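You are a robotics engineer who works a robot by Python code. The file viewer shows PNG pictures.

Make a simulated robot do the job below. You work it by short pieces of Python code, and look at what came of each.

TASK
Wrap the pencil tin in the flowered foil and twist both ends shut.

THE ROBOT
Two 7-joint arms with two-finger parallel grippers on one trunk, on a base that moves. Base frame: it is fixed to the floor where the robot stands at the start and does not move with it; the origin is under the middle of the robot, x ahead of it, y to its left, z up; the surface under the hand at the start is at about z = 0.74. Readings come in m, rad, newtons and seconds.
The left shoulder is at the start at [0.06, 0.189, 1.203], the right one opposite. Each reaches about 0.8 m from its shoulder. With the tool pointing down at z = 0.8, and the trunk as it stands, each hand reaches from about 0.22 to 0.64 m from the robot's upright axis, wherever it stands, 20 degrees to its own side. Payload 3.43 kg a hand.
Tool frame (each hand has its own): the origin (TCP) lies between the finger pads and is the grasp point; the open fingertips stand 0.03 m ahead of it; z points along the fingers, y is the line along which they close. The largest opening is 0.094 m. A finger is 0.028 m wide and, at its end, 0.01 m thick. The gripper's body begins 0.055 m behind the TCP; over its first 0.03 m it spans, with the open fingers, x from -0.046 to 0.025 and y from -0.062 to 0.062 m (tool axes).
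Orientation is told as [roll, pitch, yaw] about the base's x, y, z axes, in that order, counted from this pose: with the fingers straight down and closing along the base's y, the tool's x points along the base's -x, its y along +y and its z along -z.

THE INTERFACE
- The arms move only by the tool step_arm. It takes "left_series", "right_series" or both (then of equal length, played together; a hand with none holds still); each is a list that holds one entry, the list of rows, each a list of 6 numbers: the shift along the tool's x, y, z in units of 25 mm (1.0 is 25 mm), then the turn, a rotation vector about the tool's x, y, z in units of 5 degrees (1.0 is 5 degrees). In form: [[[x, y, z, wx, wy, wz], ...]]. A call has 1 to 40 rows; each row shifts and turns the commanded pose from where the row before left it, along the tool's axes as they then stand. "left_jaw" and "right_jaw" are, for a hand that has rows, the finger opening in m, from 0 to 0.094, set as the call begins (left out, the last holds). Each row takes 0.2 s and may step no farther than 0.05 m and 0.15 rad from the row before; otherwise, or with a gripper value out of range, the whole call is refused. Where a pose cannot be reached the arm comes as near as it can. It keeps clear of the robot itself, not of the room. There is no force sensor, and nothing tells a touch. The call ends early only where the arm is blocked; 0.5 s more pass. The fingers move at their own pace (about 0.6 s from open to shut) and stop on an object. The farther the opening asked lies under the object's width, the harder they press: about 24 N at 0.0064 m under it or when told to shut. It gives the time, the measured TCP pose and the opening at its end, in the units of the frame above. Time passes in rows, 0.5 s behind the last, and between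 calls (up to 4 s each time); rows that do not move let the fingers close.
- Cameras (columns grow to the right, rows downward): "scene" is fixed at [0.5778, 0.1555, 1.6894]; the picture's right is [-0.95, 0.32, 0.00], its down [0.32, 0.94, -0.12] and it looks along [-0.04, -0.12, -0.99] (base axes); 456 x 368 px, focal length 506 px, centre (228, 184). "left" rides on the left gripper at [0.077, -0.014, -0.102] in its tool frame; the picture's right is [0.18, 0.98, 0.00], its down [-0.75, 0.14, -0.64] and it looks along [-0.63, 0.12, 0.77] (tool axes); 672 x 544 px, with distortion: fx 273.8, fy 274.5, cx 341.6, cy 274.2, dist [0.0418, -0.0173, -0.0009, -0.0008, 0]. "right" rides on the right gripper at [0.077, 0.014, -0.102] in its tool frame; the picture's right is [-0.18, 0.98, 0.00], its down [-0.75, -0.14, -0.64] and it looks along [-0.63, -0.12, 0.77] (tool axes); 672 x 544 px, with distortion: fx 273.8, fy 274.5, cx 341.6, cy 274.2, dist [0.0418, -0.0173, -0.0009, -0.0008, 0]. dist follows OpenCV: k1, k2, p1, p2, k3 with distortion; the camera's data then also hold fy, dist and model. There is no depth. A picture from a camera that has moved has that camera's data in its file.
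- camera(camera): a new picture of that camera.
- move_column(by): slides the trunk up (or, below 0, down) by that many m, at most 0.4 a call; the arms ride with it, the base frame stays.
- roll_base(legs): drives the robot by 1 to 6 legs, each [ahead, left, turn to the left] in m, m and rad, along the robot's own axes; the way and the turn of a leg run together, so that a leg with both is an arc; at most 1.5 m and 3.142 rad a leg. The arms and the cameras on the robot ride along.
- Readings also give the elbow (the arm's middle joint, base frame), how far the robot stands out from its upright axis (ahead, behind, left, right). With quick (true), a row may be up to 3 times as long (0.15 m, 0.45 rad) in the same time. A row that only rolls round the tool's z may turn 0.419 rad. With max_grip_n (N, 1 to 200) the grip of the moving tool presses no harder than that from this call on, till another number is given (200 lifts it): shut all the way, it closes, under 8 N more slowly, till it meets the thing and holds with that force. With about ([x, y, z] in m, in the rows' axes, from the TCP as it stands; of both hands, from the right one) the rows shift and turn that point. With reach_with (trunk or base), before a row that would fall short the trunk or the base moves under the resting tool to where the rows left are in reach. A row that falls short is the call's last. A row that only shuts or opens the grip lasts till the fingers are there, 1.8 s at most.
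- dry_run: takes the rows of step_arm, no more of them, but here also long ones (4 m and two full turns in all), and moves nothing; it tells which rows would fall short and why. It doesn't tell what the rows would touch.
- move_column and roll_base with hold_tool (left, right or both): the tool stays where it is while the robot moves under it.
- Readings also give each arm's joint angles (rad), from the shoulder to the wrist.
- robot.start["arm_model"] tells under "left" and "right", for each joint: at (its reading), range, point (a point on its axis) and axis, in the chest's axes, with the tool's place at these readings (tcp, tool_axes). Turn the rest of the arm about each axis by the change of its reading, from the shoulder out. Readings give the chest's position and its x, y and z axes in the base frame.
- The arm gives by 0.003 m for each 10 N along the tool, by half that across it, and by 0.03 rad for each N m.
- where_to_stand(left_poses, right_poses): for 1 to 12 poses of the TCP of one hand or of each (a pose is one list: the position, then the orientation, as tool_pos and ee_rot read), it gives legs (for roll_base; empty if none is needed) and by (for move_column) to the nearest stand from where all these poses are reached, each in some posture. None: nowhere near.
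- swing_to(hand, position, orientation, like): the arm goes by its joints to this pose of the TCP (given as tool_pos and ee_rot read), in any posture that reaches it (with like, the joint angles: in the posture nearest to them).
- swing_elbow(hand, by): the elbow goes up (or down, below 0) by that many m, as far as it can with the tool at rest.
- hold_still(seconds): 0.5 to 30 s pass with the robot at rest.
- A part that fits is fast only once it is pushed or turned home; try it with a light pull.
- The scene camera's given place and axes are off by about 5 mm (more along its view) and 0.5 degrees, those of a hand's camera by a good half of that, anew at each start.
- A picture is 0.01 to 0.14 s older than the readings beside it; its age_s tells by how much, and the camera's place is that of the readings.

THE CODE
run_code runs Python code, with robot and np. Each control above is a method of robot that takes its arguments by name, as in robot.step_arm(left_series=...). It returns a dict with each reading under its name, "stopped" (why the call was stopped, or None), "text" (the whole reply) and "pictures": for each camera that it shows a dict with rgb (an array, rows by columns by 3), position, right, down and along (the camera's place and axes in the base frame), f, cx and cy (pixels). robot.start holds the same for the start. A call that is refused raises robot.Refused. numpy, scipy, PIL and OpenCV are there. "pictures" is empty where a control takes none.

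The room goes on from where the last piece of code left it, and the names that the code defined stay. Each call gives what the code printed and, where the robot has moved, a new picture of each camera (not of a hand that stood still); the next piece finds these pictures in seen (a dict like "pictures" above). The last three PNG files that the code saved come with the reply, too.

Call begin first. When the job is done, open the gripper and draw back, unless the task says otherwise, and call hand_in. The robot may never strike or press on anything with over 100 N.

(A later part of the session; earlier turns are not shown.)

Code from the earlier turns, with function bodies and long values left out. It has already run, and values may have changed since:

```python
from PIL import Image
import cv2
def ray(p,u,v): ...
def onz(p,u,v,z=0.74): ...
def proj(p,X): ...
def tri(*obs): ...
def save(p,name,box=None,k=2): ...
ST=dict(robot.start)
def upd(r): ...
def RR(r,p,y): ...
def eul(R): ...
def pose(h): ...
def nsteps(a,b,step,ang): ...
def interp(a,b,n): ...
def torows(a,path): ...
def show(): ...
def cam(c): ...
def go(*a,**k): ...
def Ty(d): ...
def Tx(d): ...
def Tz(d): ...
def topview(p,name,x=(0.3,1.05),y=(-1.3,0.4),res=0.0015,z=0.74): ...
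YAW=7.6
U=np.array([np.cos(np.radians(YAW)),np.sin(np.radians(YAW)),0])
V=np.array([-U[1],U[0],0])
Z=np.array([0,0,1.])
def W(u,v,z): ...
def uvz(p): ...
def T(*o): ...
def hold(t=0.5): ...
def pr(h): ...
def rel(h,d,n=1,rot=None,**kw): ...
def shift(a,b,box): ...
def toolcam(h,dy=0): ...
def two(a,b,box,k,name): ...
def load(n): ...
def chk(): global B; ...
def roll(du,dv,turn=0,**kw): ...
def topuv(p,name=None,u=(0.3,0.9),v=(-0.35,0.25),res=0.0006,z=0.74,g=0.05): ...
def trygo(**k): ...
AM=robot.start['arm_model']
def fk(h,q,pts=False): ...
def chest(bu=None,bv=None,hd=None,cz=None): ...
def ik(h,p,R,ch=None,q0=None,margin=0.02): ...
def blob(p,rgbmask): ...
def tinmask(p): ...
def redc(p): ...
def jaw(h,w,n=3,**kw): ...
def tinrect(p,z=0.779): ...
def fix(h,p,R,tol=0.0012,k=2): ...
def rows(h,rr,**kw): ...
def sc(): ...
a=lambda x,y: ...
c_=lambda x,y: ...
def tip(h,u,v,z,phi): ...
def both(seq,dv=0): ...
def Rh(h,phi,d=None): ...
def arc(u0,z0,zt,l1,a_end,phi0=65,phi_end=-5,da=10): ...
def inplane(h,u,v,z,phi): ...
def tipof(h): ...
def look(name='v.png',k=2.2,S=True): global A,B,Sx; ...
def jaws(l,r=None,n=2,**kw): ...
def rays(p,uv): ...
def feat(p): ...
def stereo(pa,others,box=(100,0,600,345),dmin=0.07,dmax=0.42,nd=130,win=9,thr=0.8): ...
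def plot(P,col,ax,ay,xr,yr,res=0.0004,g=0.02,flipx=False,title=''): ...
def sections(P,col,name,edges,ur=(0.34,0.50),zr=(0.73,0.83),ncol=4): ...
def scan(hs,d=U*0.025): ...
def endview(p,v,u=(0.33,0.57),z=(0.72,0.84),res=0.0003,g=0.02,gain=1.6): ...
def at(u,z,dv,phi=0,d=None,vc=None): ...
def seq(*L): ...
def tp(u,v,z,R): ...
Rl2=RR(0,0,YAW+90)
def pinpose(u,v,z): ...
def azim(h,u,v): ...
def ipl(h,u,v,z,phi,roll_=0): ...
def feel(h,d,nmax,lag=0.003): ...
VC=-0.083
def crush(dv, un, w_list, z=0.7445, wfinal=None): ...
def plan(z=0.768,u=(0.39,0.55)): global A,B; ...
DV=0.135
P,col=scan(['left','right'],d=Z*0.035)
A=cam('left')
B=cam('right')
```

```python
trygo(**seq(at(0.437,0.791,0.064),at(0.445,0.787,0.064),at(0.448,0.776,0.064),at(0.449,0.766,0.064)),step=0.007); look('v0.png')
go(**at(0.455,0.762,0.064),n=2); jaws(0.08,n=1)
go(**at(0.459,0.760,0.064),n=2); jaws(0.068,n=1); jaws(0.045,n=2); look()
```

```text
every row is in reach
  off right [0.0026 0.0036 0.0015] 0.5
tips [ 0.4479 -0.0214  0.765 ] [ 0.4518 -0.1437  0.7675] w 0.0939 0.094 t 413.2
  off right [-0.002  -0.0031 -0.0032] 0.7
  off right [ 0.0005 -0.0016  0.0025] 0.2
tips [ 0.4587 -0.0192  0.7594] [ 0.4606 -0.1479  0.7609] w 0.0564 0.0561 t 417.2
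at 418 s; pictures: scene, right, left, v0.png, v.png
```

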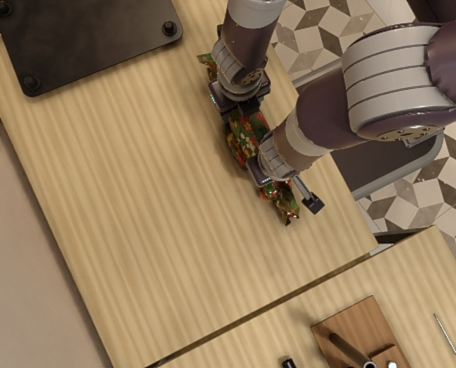

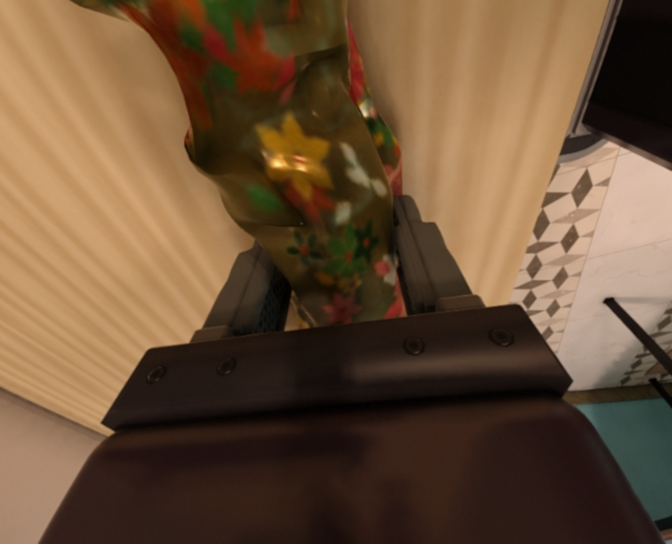

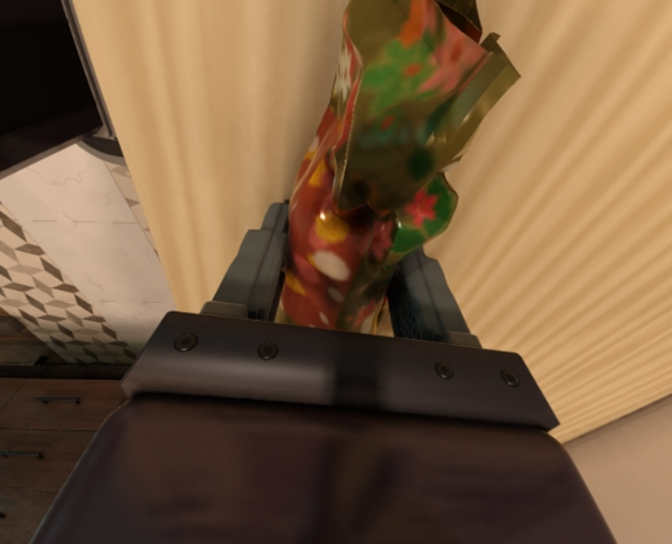

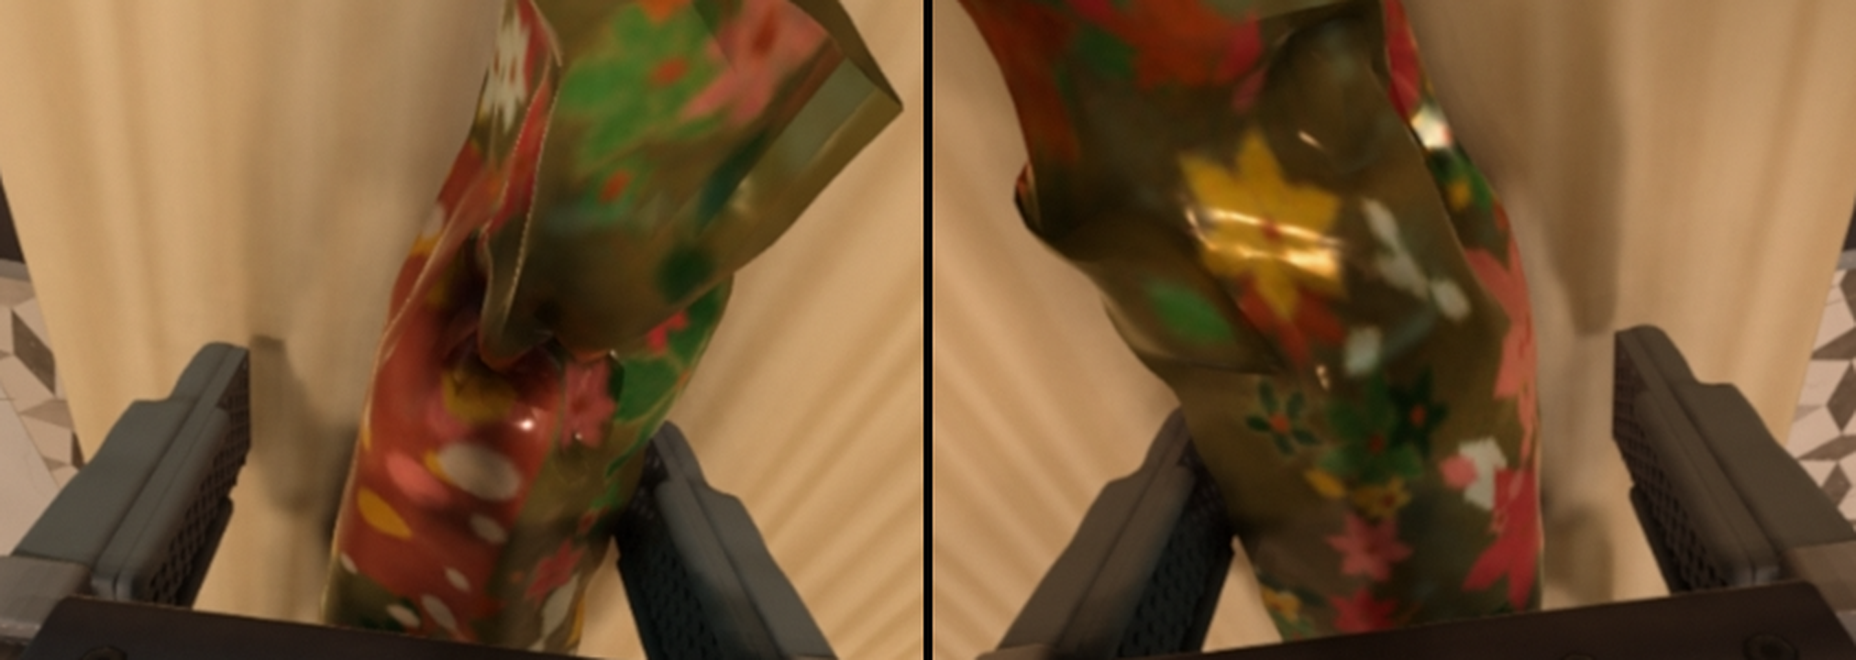

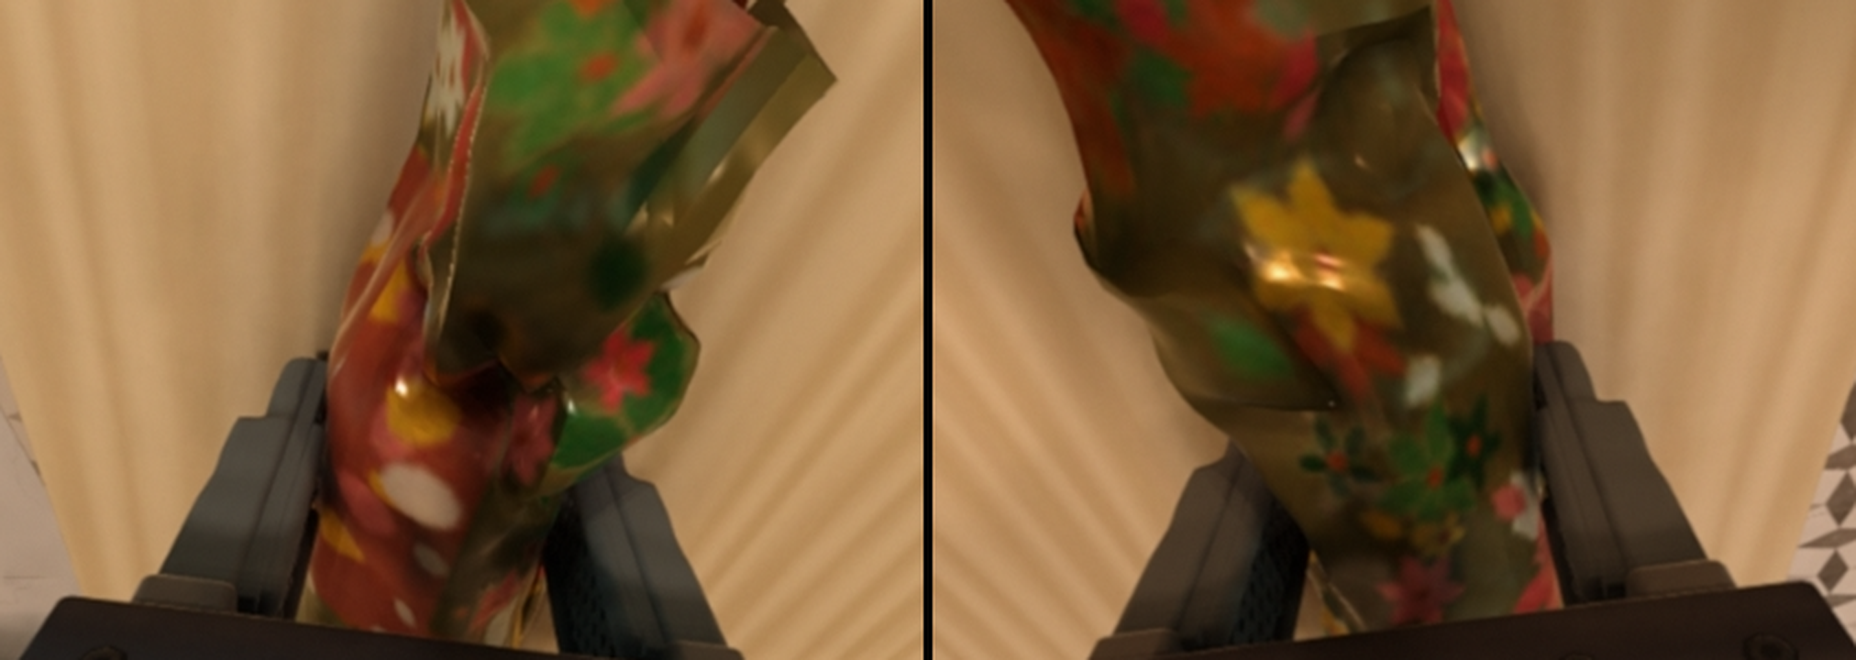

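```python
jaws(0.075,n=1)
trygo(**seq(at(0.459,0.86,0.064),at(0.45,0.89,0.16,d=12)),step=0.02)
P,col=scan(['left','right'],d=U*0.035)
sections(P,col,'sec.png',np.linspace(0.11,-0.275,9),ur=(0.39,0.55),zr=(0.73,0.85)); look()
```

```text
every row is in reach
  off left [-0.0006 -0.0001 -0.0036] 0.4
tips [0.4864 0.0779 0.8876] [ 0.4826 -0.2419  0.8875] w 0.0753 0.0755 t 422.3
at 422 s; pictures: scene, right, left, sec.png, v.png
```

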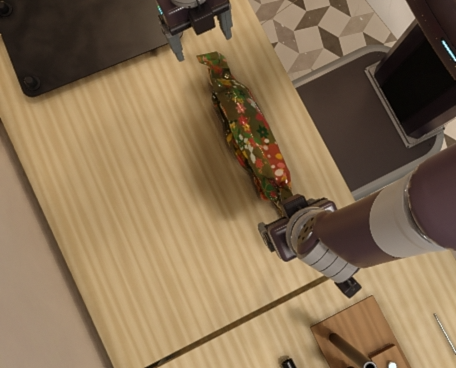

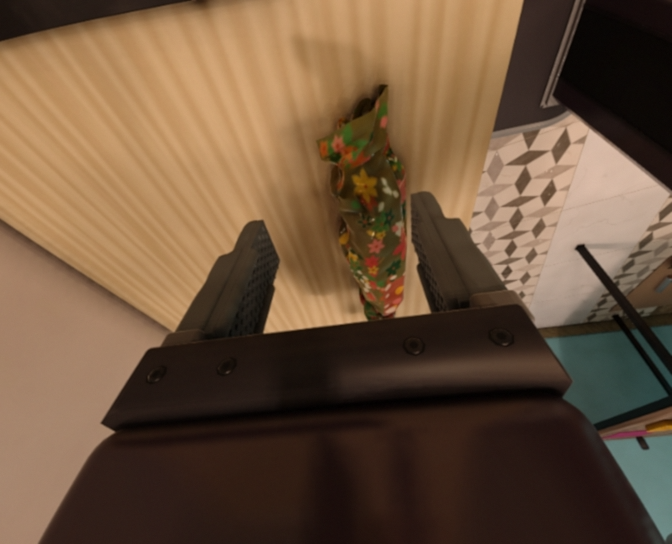

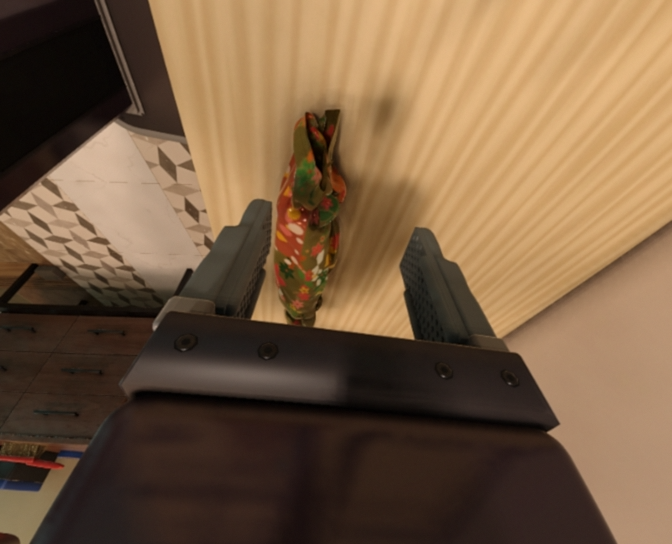

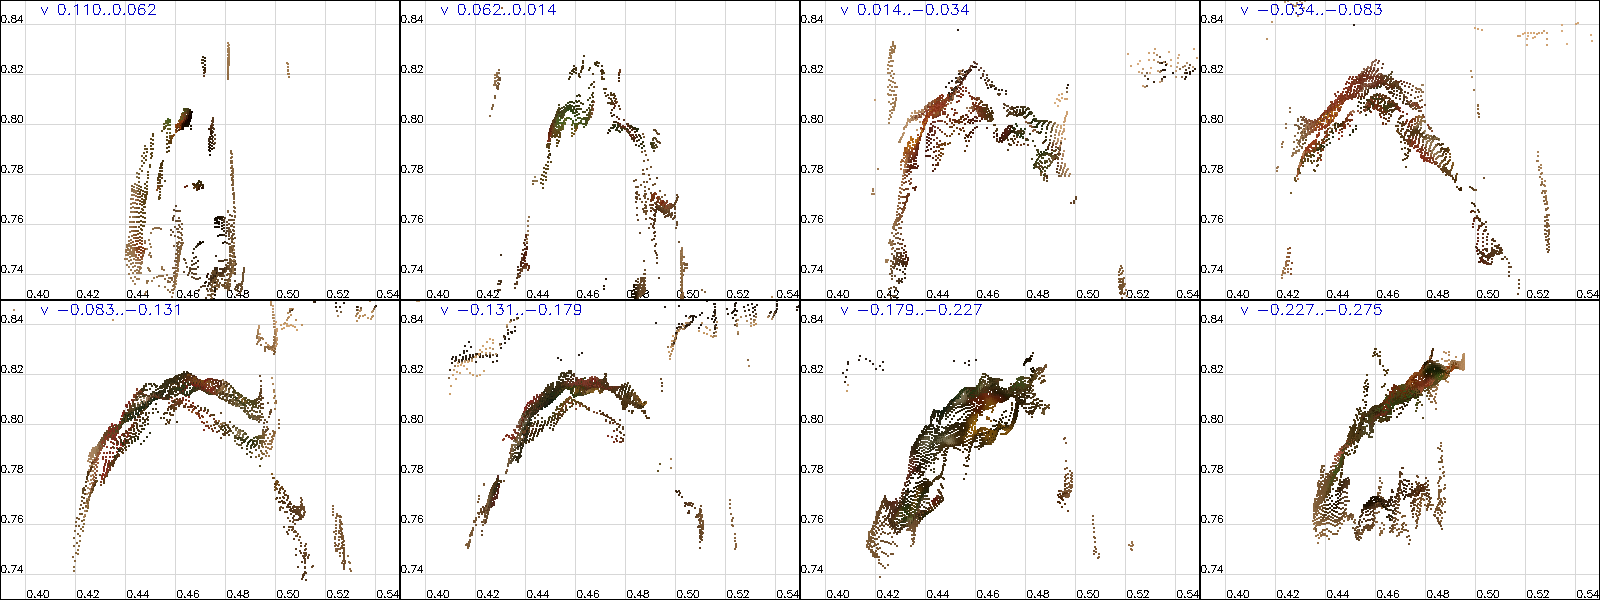

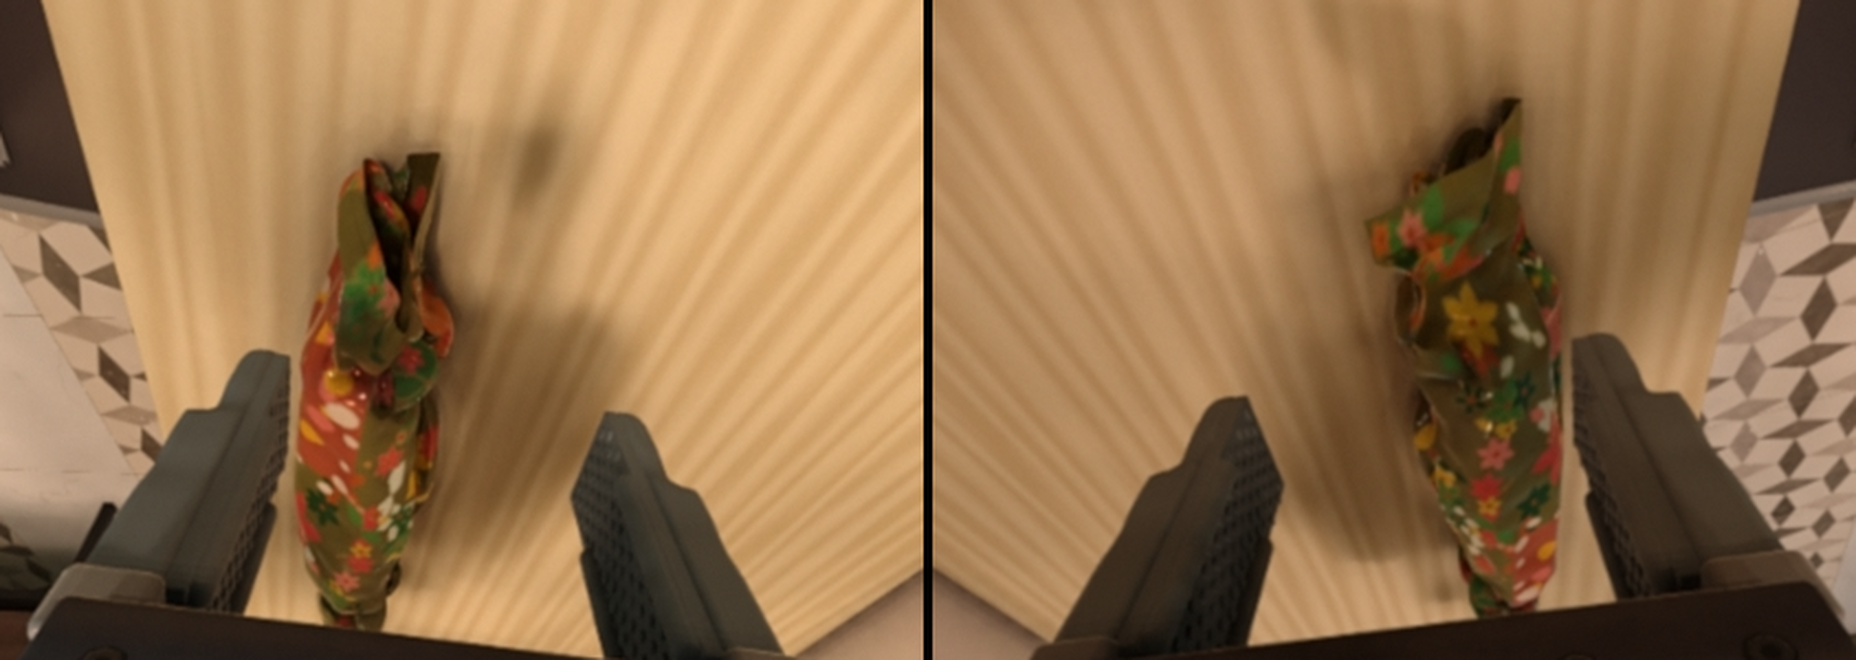

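```python
def Rtw(az,roll_):  # tool z horizontal at azimuth az (table frame); roll 0: camera below
    return RR(0,0,YAW+az)@Ty(-90)@Tz(roll_)
for az in (20,28):
  d=U*np.cos(np.radians(az))+V*np.sin(np.radians(az))
  for D in (0.46,0.50,0.54):
    for cz in (1.15,1.22,1.29):
        ch=chest(0,0,YAW,cz); sh=ch[0]+ch[1]@np.array(AM['right']['point'][0]); H=sh+d*D; H[2]=0.82
        q1,e1=ik('left',H+Z*0.018,RR(0,0,YAW+az),ch,q0=[-0.4,1,0.3,1.2,0,0.6,0.8])
        q2,e2=ik('right',H-d*0.13,Rtw(az,0),ch,q0=[-0.4,1.2,1.2,1.0,0,-1.6,0])
        q3,e3=ik('right',H-d*0.20,Rtw(az,0),ch,q0=q2)
        print(az,D,cz,uvz(H)[:2].round(3),q1.round(2),round(e1,3),'|',q2.round(2),round(e2,3),round(e3,3),q3[5].round(2))
```

```text
20 0.46 1.15 [ 0.491 -0.032] [-0.47  1.02  0.3   1.19  0.    0.63  0.82] 0.0 | [-0.35  1.05  1.47  1.05  0.   -1.99  0.  ] 0.0 0.023 -1.99
20 0.46 1.22 [ 0.491 -0.032] [-0.47  1.22  0.29  1.06  0.    0.57  0.82] 0.0 | [-0.35  1.44  1.26  0.84  0.   -1.96  0.  ] 0.0 0.001 -1.99
20 0.46 1.29 [ 0.491 -0.032] [-0.47  1.47  0.23  0.88  0.    0.57  0.82] 0.0 | [-0.35  1.83  0.99  0.62  0.   -1.87  0.  ] 0.0 0.0 -1.99
20 0.5 1.15 [ 0.529 -0.018] [-0.41  1.13  0.22  1.05  0.    0.74  0.76] 0.0 | [-0.35  1.07  1.33  1.08 -0.   -1.9   0.  ] 0.0 0.005 -1.99
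20 0.5 1.22 [ 0.529 -0.018] [-0.41  1.33  0.2   0.92  0.    0.69  0.76] 0.0 | [-0.35  1.42  1.18  0.82  0.   -1.86  0.  ] 0.0 0.0 -1.99
20 0.5 1.29 [ 0.529 -0.018] [-0.41  1.62  0.1   0.71  0.    0.71  0.76] 0.0 | [-0.35  1.82  0.92  0.6   0.   -1.77  0.  ] 0.0 0.0 -1.94
20 0.54 1.15 [ 0.566 -0.005] [-0.36  1.27  0.13  0.88  0.    0.87  0.71] 0.0 | [-0.35  1.08  1.26  1.03 -0.   -1.79  0.  ] 0.0 0.0 -1.98
20 0.54 1.22 [ 0.566 -0.005] [-0.36  1.51  0.07  0.72  0.    0.85  0.71] 0.0 | [-0.35  1.43  1.1   0.79 -0.   -1.75  0.  ] 0.0 0.0 -1.94
20 0.54 1.29 [ 0.566 -0.005] [-0.36  1.94 -0.21  0.46  0.    0.94  0.71] 0.003 | [-0.35  1.83  0.83  0.58  0.   -1.67  0.  ] 0.0 0.0 -1.85
28 0.46 1.15 [0.465 0.027] [-0.38  0.87  0.4   1.4   0.    0.48  0.87] 0.0 | [-0.49  1.05  1.47  1.05  0.   -1.99  0.  ] 0.0 0.023 -1.99
28 0.46 1.22 [0.465 0.027] [-0.38  1.06  0.41  1.27  0.    0.4   0.87] 0.0 | [-0.49  1.44  1.26  0.84  0.   -1.96  0.  ] 0.0 0.001 -1.99
28 0.46 1.29 [0.465 0.027] [-0.38  1.29  0.38  1.09  0.    0.37  0.87] 0.0 | [-0.49  1.83  0.99  0.62  0.   -1.87  0.  ] 0.0 0.0 -1.99
28 0.5 1.15 [0.5   0.045] [-0.31  0.95  0.35  1.29  0.    0.56  0.8 ] 0.0 | [-0.49  1.07  1.33  1.08  0.   -1.9   0.  ] 0.0 0.005 -1.99
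28 0.5 1.22 [0.5   0.045] [-0.31  1.14  0.35  1.16  0.    0.49  0.8 ] 0.0 | [-0.49  1.42  1.18  0.82  0.   -1.86  0.  ] 0.0 0.0 -1.99
28 0.5 1.29 [0.5   0.045] [-0.31  1.38  0.3   0.98  0.    0.47  0.8 ] 0.0 | [-0.49  1.82  0.92  0.6   0.   -1.77  0.  ] 0.0 0.0 -1.94
28 0.54 1.15 [0.535 0.064] [-0.25  1.05  0.28  1.16  0.    0.66  0.74] 0.0 | [-0.49  1.08  1.26  1.03  0.   -1.79  0.  ] 0.0 0.0 -1.98
28 0.54 1.22 [0.535 0.064] [-0.26  1.25  0.27  1.03  0.    0.6   0.74] 0.0 | [-0.49  1.43  1.1   0.79  0.   -1.75  0.  ] 0.0 0.0 -1.94
28 0.54 1.29 [0.535 0.064] [-0.26  1.5   0.2   0.84  0.    0.6   0.74] 0.0 | [-0.49  1.83  0.83  0.58  0.   -1.67  0.  ] 0.0 0.0 -1.85
at 422 s; pictures: none, as the robot has not moved
```

```python
trygo(left=[tp(0.52,0.03,0.93,RR(0,0,YAW-20)),tp(0.55,-0.02,0.93,RR(0,0,YAW+60))],right=[tp(0.49,-0.28,0.94,Rh('right',0,0)),tp(0.49,-0.30,0.94,RR(0,0,YAW+20))],step=0.025,ang=0.14)
b=uvz(ST['robot x, y, heading'][:2]+[0]); roll(-0.073-b[0],-0.085-b[1])
HV=VC-0.048
trygo(right=[ipl('right',0.27,-0.31,0.92,0)],step=0.025)
trygo(left=[tp(0.46,HV,0.90,Rl2),tp(0.462,HV,0.84,Rl2)],step=0.025,ang=0.14,lj=0.094)
look(); show()
```

```text
every row is in reach
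base uv [-0.0749 -0.0849] head 8.0 None
every row is in reach
every row is in reach
tips [ 0.4605 -0.1289  0.8398] [ 0.27   -0.3116  0.9203] w 0.094 0.0755 t 432.8
left [ 0.4735 -0.0669  0.8698] [ 0.1 -0.1 97.5] w 0.094 q [-0.461, 1.253, 0.347, 0.726, 0.0, 0.815, 2.021] el [0.2645, 0.0026, 1.2364]
right [ 0.3089 -0.2733  0.9503] [0.2 0.1 0.7] w 0.0755 q [0.138, -0.042, 1.319, 1.503, 0.005, 0.36, -0.016] el [0.1761, -0.272, 1.3968]
t 432.8 base [-0.0629, -0.0941, 0.139] chest [-0.061, -0.0951, 1.2256] stopped None
at 433 s; pictures: scene, right, left, v.png
```

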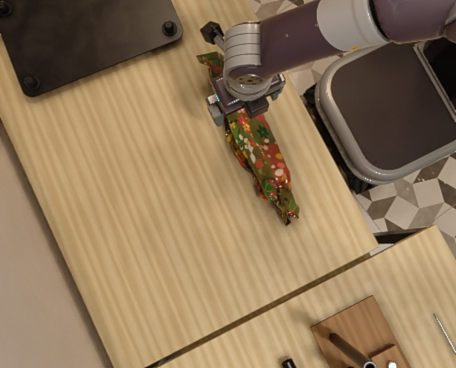

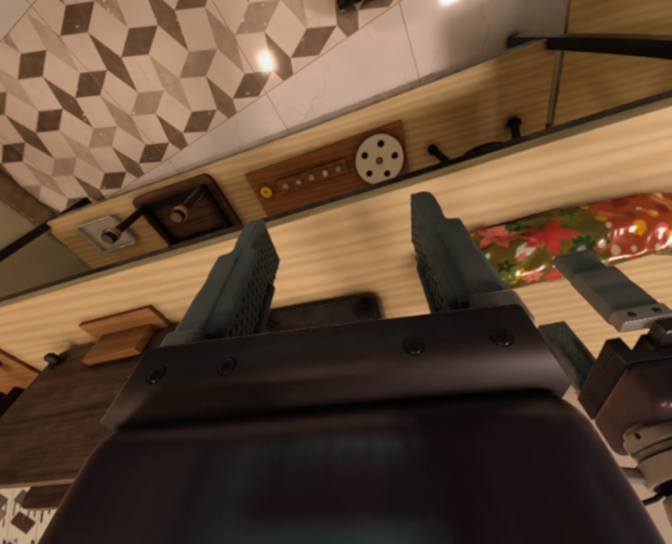

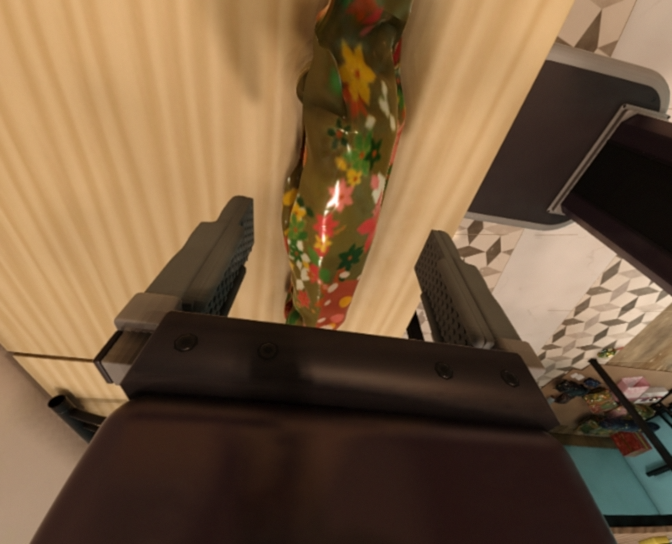

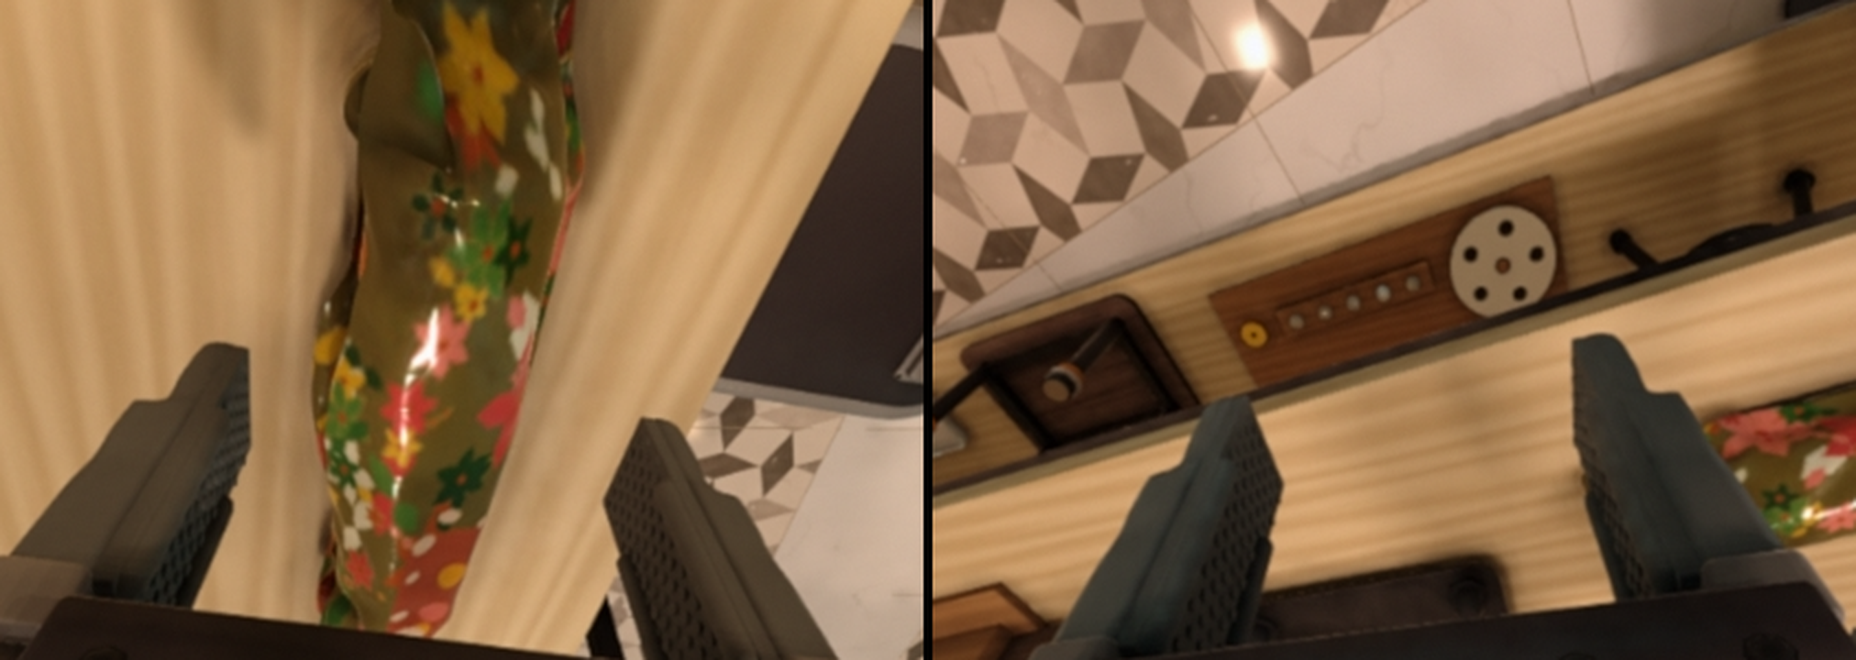

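```python
trygo(left=[tp(0.462,HV,0.80,Rl2),tp(0.462,HV,0.748,Rl2)],step=0.012); fix('left',*tp(0.460,HV,0.748,Rl2))
jaw('left',0.075,n=1); print(jaw('left',0.045)); print(tipof('left'))
HG=dict(p=pose('left')[0],R=pose('left')[1])
AZ=24; HU,HVV=0.468,-0.056
Rhold=RR(0,0,YAW+AZ)
trygo(left=[tp(0.46,HV,0.808,Rl2),tp(HU,HVV,0.808,Rhold)],step=0.012,ang=0.1)
print(tipof('left'),ST['left_gripper_width'],azim('right',HU,HVV)-YAW)
```

```text
every row is in reach
0.0597
[ 0.4608 -0.1313  0.7477]
every row is in reach
  off left [-0.0034  0.0019  0.0002] 0.3
[ 0.4649 -0.0538  0.8082] 0.0565 24.455531390084907
at 442 s; pictures: scene, left
```

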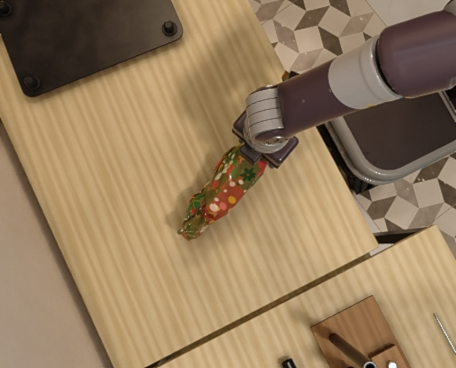

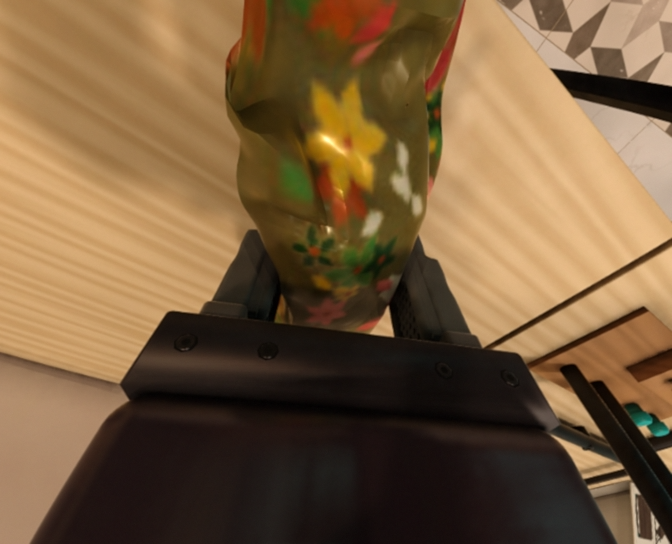

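```python
def axis():
    p,R=pose('left'); d=-R[:,0].copy(); d[2]=0; d/=np.linalg.norm(d)
    o=p+0.03*R[:,2]+Z*AXH; return o,d
AXH=0.0155
O,Dv=axis(); AZr=np.degrees(np.arctan2(Dv[1],Dv[0]))-YAW; print(uvz(O),AZr)
Sd=np.cross(Z,Dv)  # left of the axis
def tw(s,roll_,dl=0,dz=0):
    R=Rtw(AZr,roll_); return (O-Dv*(s+0.03)+Sd*dl+Z*dz,R)
q=uvz(O-Dv*0.19)
wp=[ipl('right',0.27,-0.22,0.90,10),ipl('right',q[0]-0.0,q[1]-0.02,0.87,45),tw(0.19,0,dz=0.02)]
trygo(right=wp,step=0.025,ang=0.13,rj=0.094); show()
print(ST["right joints allow a turn about the tool's z of"])
B=cam('right'); save(B,'r.png',(170,80,510,340),3.5)
```

```text
[ 0.4649 -0.0538  0.8237] 24.02727029122145
every row is in reach
STOPPED stopped in row 12 (right hand): the arm was blocked (arm near the robot's body); the commanded pose is now the measured one
  off right [ 0.0092 -0.0131  0.0412] 40.5
left [0.4681 0.0092 0.8375] [-0.3  0.1 31.8] w 0.0565 q [-0.321, 1.176, 0.436, 0.831, 0.005, 0.693, 0.735] el [0.2696, 0.0437, 1.2288]
right [ 0.2898 -0.1203  0.8849] [ -0.3 -49.5  30.1] w 0.0941 q [-0.386, 0.326, 1.491, 1.623, 0.003, -1.164, -0.003] el [0.1919, -0.1755, 1.2868]
t 444.9 base [-0.0629, -0.0941, 0.139] chest [-0.0608, -0.0949, 1.2082] stopped stopped in row 12 (right hand): the arm was blocked (arm near the robot's body); the commanded pose is now the measured one
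[2.967, -2.967]
at 445 s; pictures: scene, right, r.png
```

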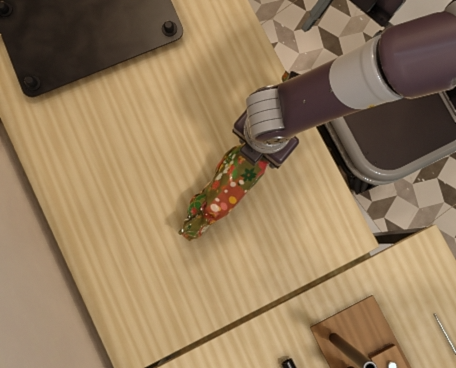

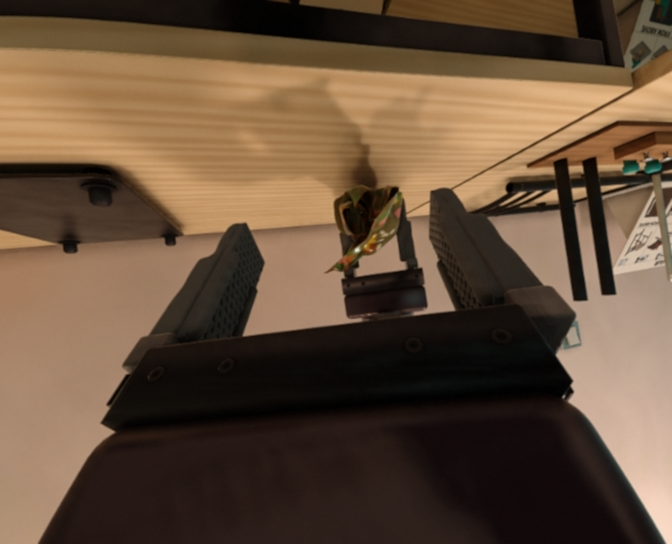

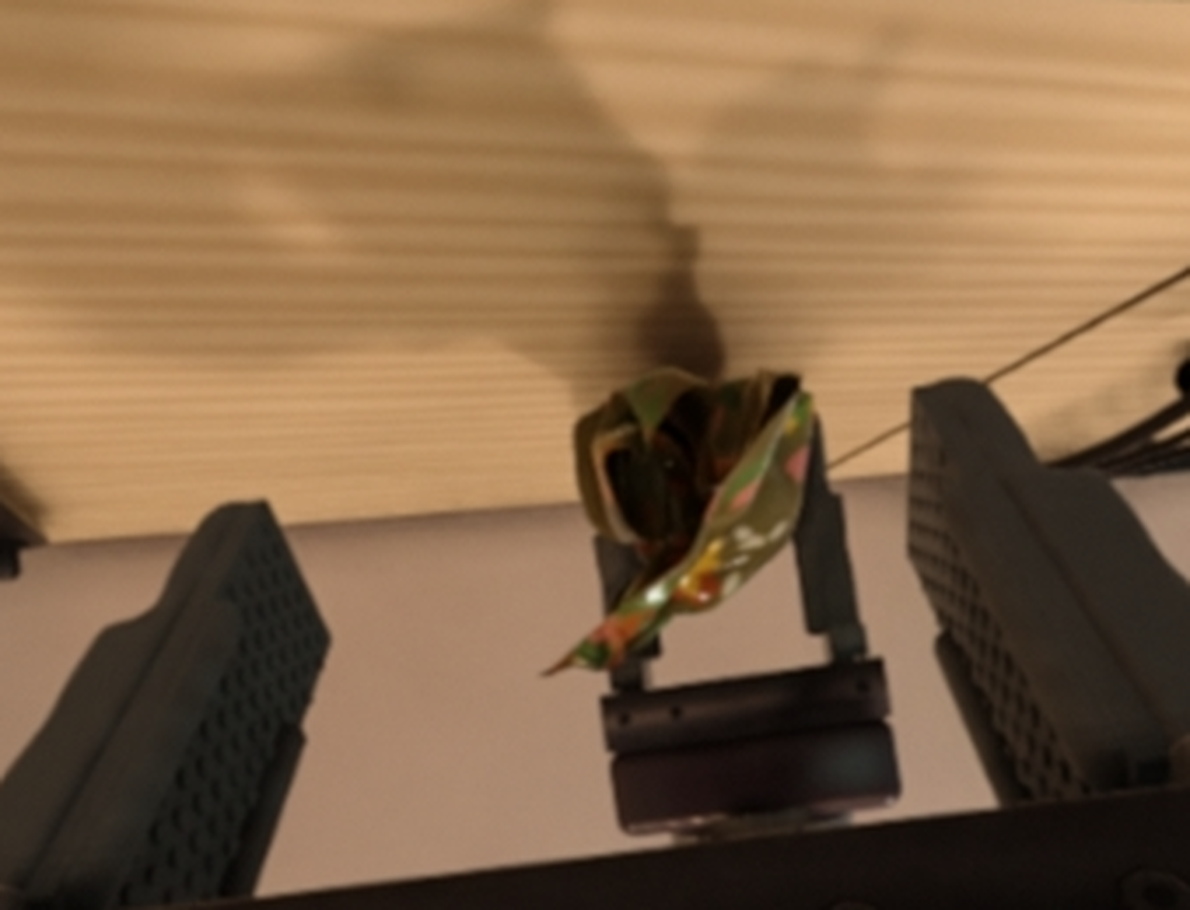

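```python
def endv(p,s_,half=0.075,res=0.0003,g=0.02,gain=1.6):
    ls=np.arange(half,-half,-res); zz,ll=np.meshgrid(ls,ls,indexing='ij')
    X=O-Dv*s_+ll.reshape(-1,1)*Sd+zz.reshape(-1,1)*Z
    q=proj(p,X).reshape(len(ls),len(ls),2).astype(np.float32)
    im=cv2.remap(p['rgb'],q[...,0],q[...,1],cv2.INTER_CUBIC); im=(255*(im/255.)**(1/gain)).astype(np.uint8)
    for x in np.arange(-0.06,0.061,g):
        j=int((half-x)/res); im[::6,j:j+1]=(0,255,255); im[j:j+1,::6]=(0,255,255)
        cv2.putText(im,'%.2f'%x,(j,12),0,0.4,(0,255,255),1); cv2.putText(im,'%.2f'%x,(0,j),0,0.4,(0,255,255),1)
    return im
Image.fromarray(endv(B,0.13,res=0.0002)).save('e.png')
def twp(s,phi,dz=0,dl=0):
    R=RR(0,0,YAW+AZr)@Ty(-phi); return (O-Dv*s+Sd*dl+Z*dz-0.03*R[:,2],R)
wp=[twp(0.175,55,0.0),twp(0.17,72,0.01),tw(0.17,0,dz=0.02)]
trygo(right=wp,step=0.012,ang=0.07); show()
```

```text
every row is in reach
left [0.4682 0.0093 0.837 ] [-0.3  0.2 31.8] w 0.0565 q [-0.321, 1.161, 0.44, 0.843, 0.005, 0.695, 0.735] el [0.2679, 0.0466, 1.2289]
right [ 0.2983 -0.0967  0.8443] [-176.5  -90.  -152.1] w 0.0941 q [-0.471, 1.161, 1.524, 0.82, 0.066, -1.936, 0.023] el [0.1741, -0.1652, 1.1066]
t 448.6 base [-0.0629, -0.0941, 0.139] chest [-0.0611, -0.0937, 1.2033] stopped None
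at 449 s; pictures: scene, right, e.png
```

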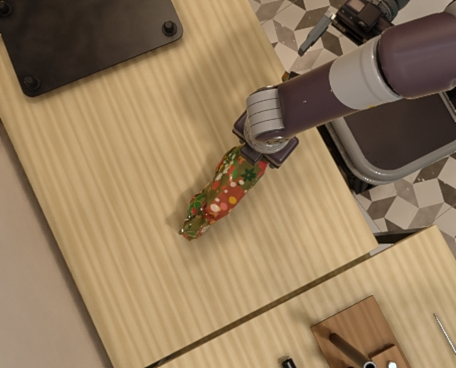

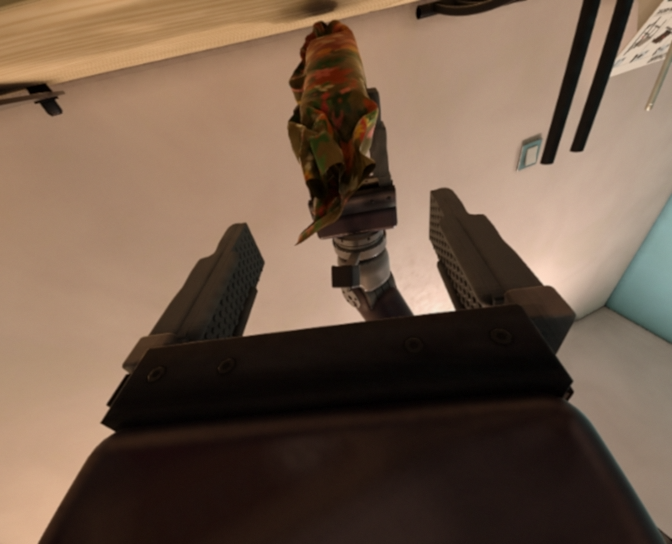

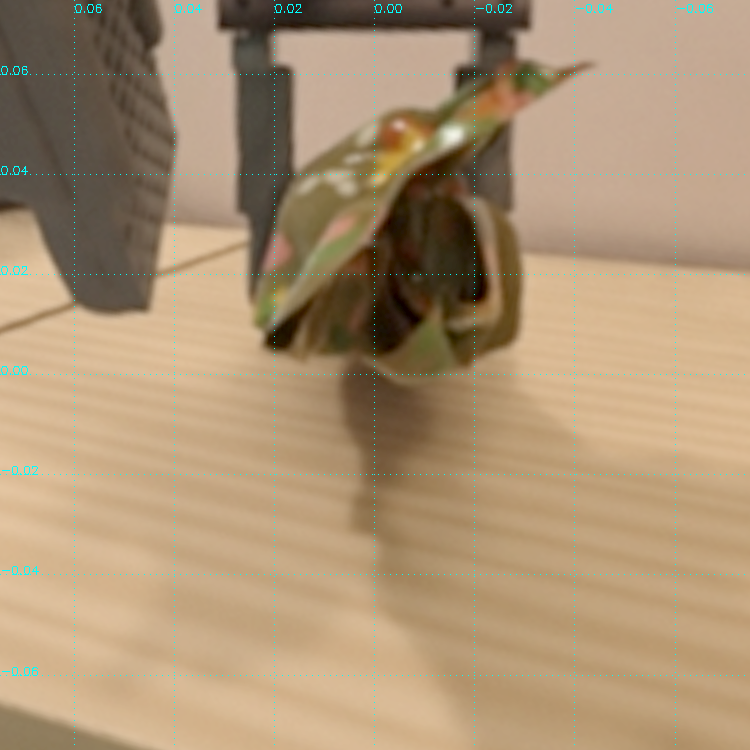

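```python
Bend=B; Bb=cam('right')
trygo(right=[tw(0.17,-45,dz=0.022,dl=-0.01),tw(0.17,-90,dz=0.024,dl=-0.012)],step=0.012,ang=0.14)
Bs=cam('right')
def ax(X): X=np.array(X)-O; return np.array([-X@Dv,X@Sd,X[2]]).round(4)
def TA(*o):
    X,e=tri(*o); return ax(X),e
print('corner',TA((Bend,170+543/3.5,80+675/3.5),(Bb,296,245)))
def rot_save(p,name,box=(200,0,500,330),k=3.5,gain=1.5):
    im=(255*(p['rgb']/255.)**(1/gain)).astype(np.uint8); im=Image.fromarray(im).crop(box); im.resize((int(im.width*k),int(im.height*k)),Image.LANCZOS).save(name)
rot_save(Bb,'b.png'); rot_save(Bs,'r.png')
```

```text
every row is in reach
corner (array([ 0.1068, -0.0481,  0.0619]), [0.0001, 0.0001])
at 451 s; pictures: scene, right, b.png, r.png
```

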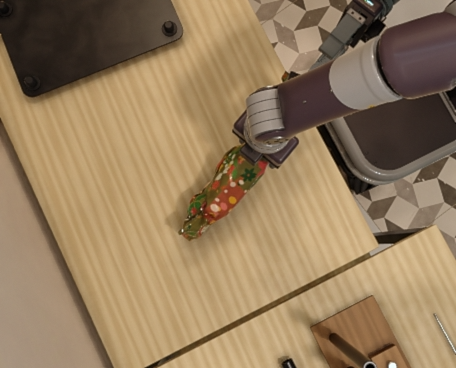

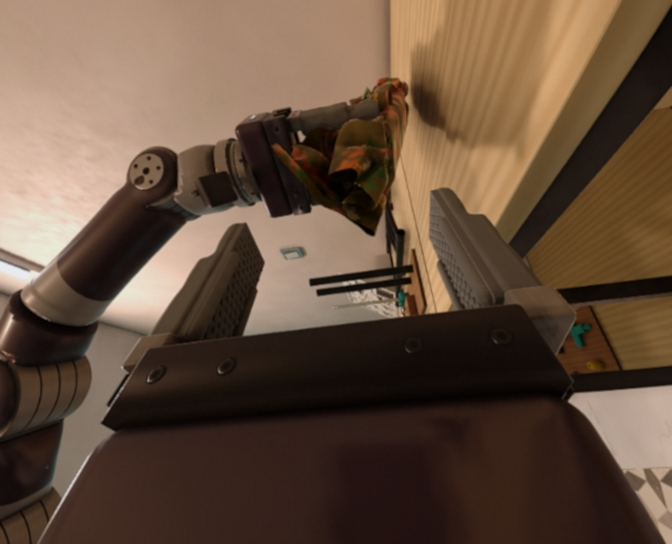

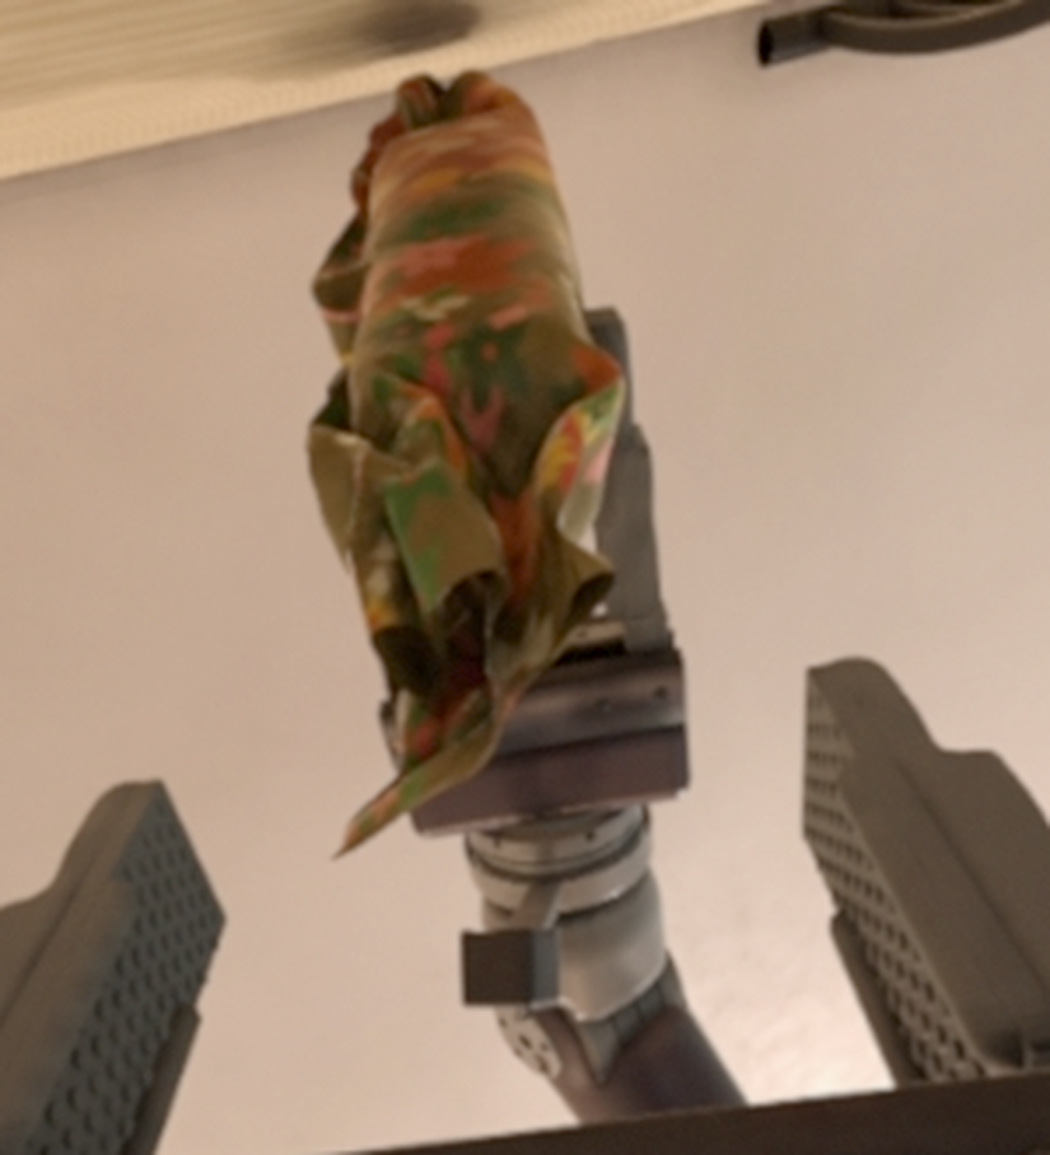

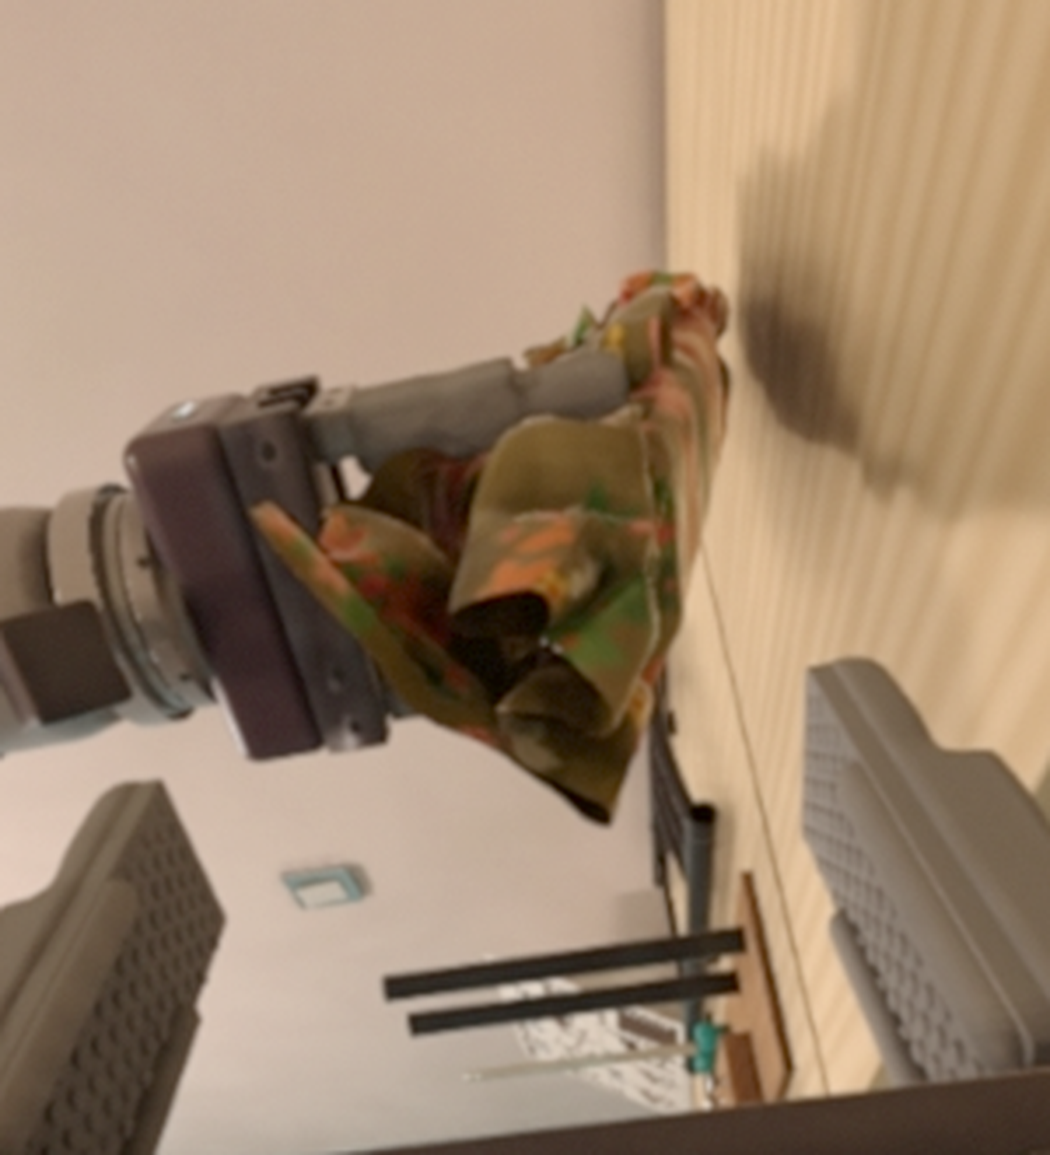

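```python
import inspect
pr('left'); pr('right')
print(O, uvz(O), Dv, Sd, AZr)
pl=cam('left'); prr=cam('right'); ps=cam('scene')
save(pl,'l.png'); save(prr,'r.png'); save(ps,'s.png')
```

```text
left uvz [ 0.4654 -0.0527  0.8372] rpy [-0.3  0.2 31.8] w 0.0565
right uvz [ 0.2863 -0.1477  0.8476] rpy [-90.3   0.2 121.9] w 0.0941
[0.468  0.0081 0.8237] [ 0.4649 -0.0538  0.8237] [0.8515 0.5244 0.    ] [-0.5244  0.8515  0.    ] 24.02727029122145
at 451 s; pictures: l.png, r.png, s.png
```

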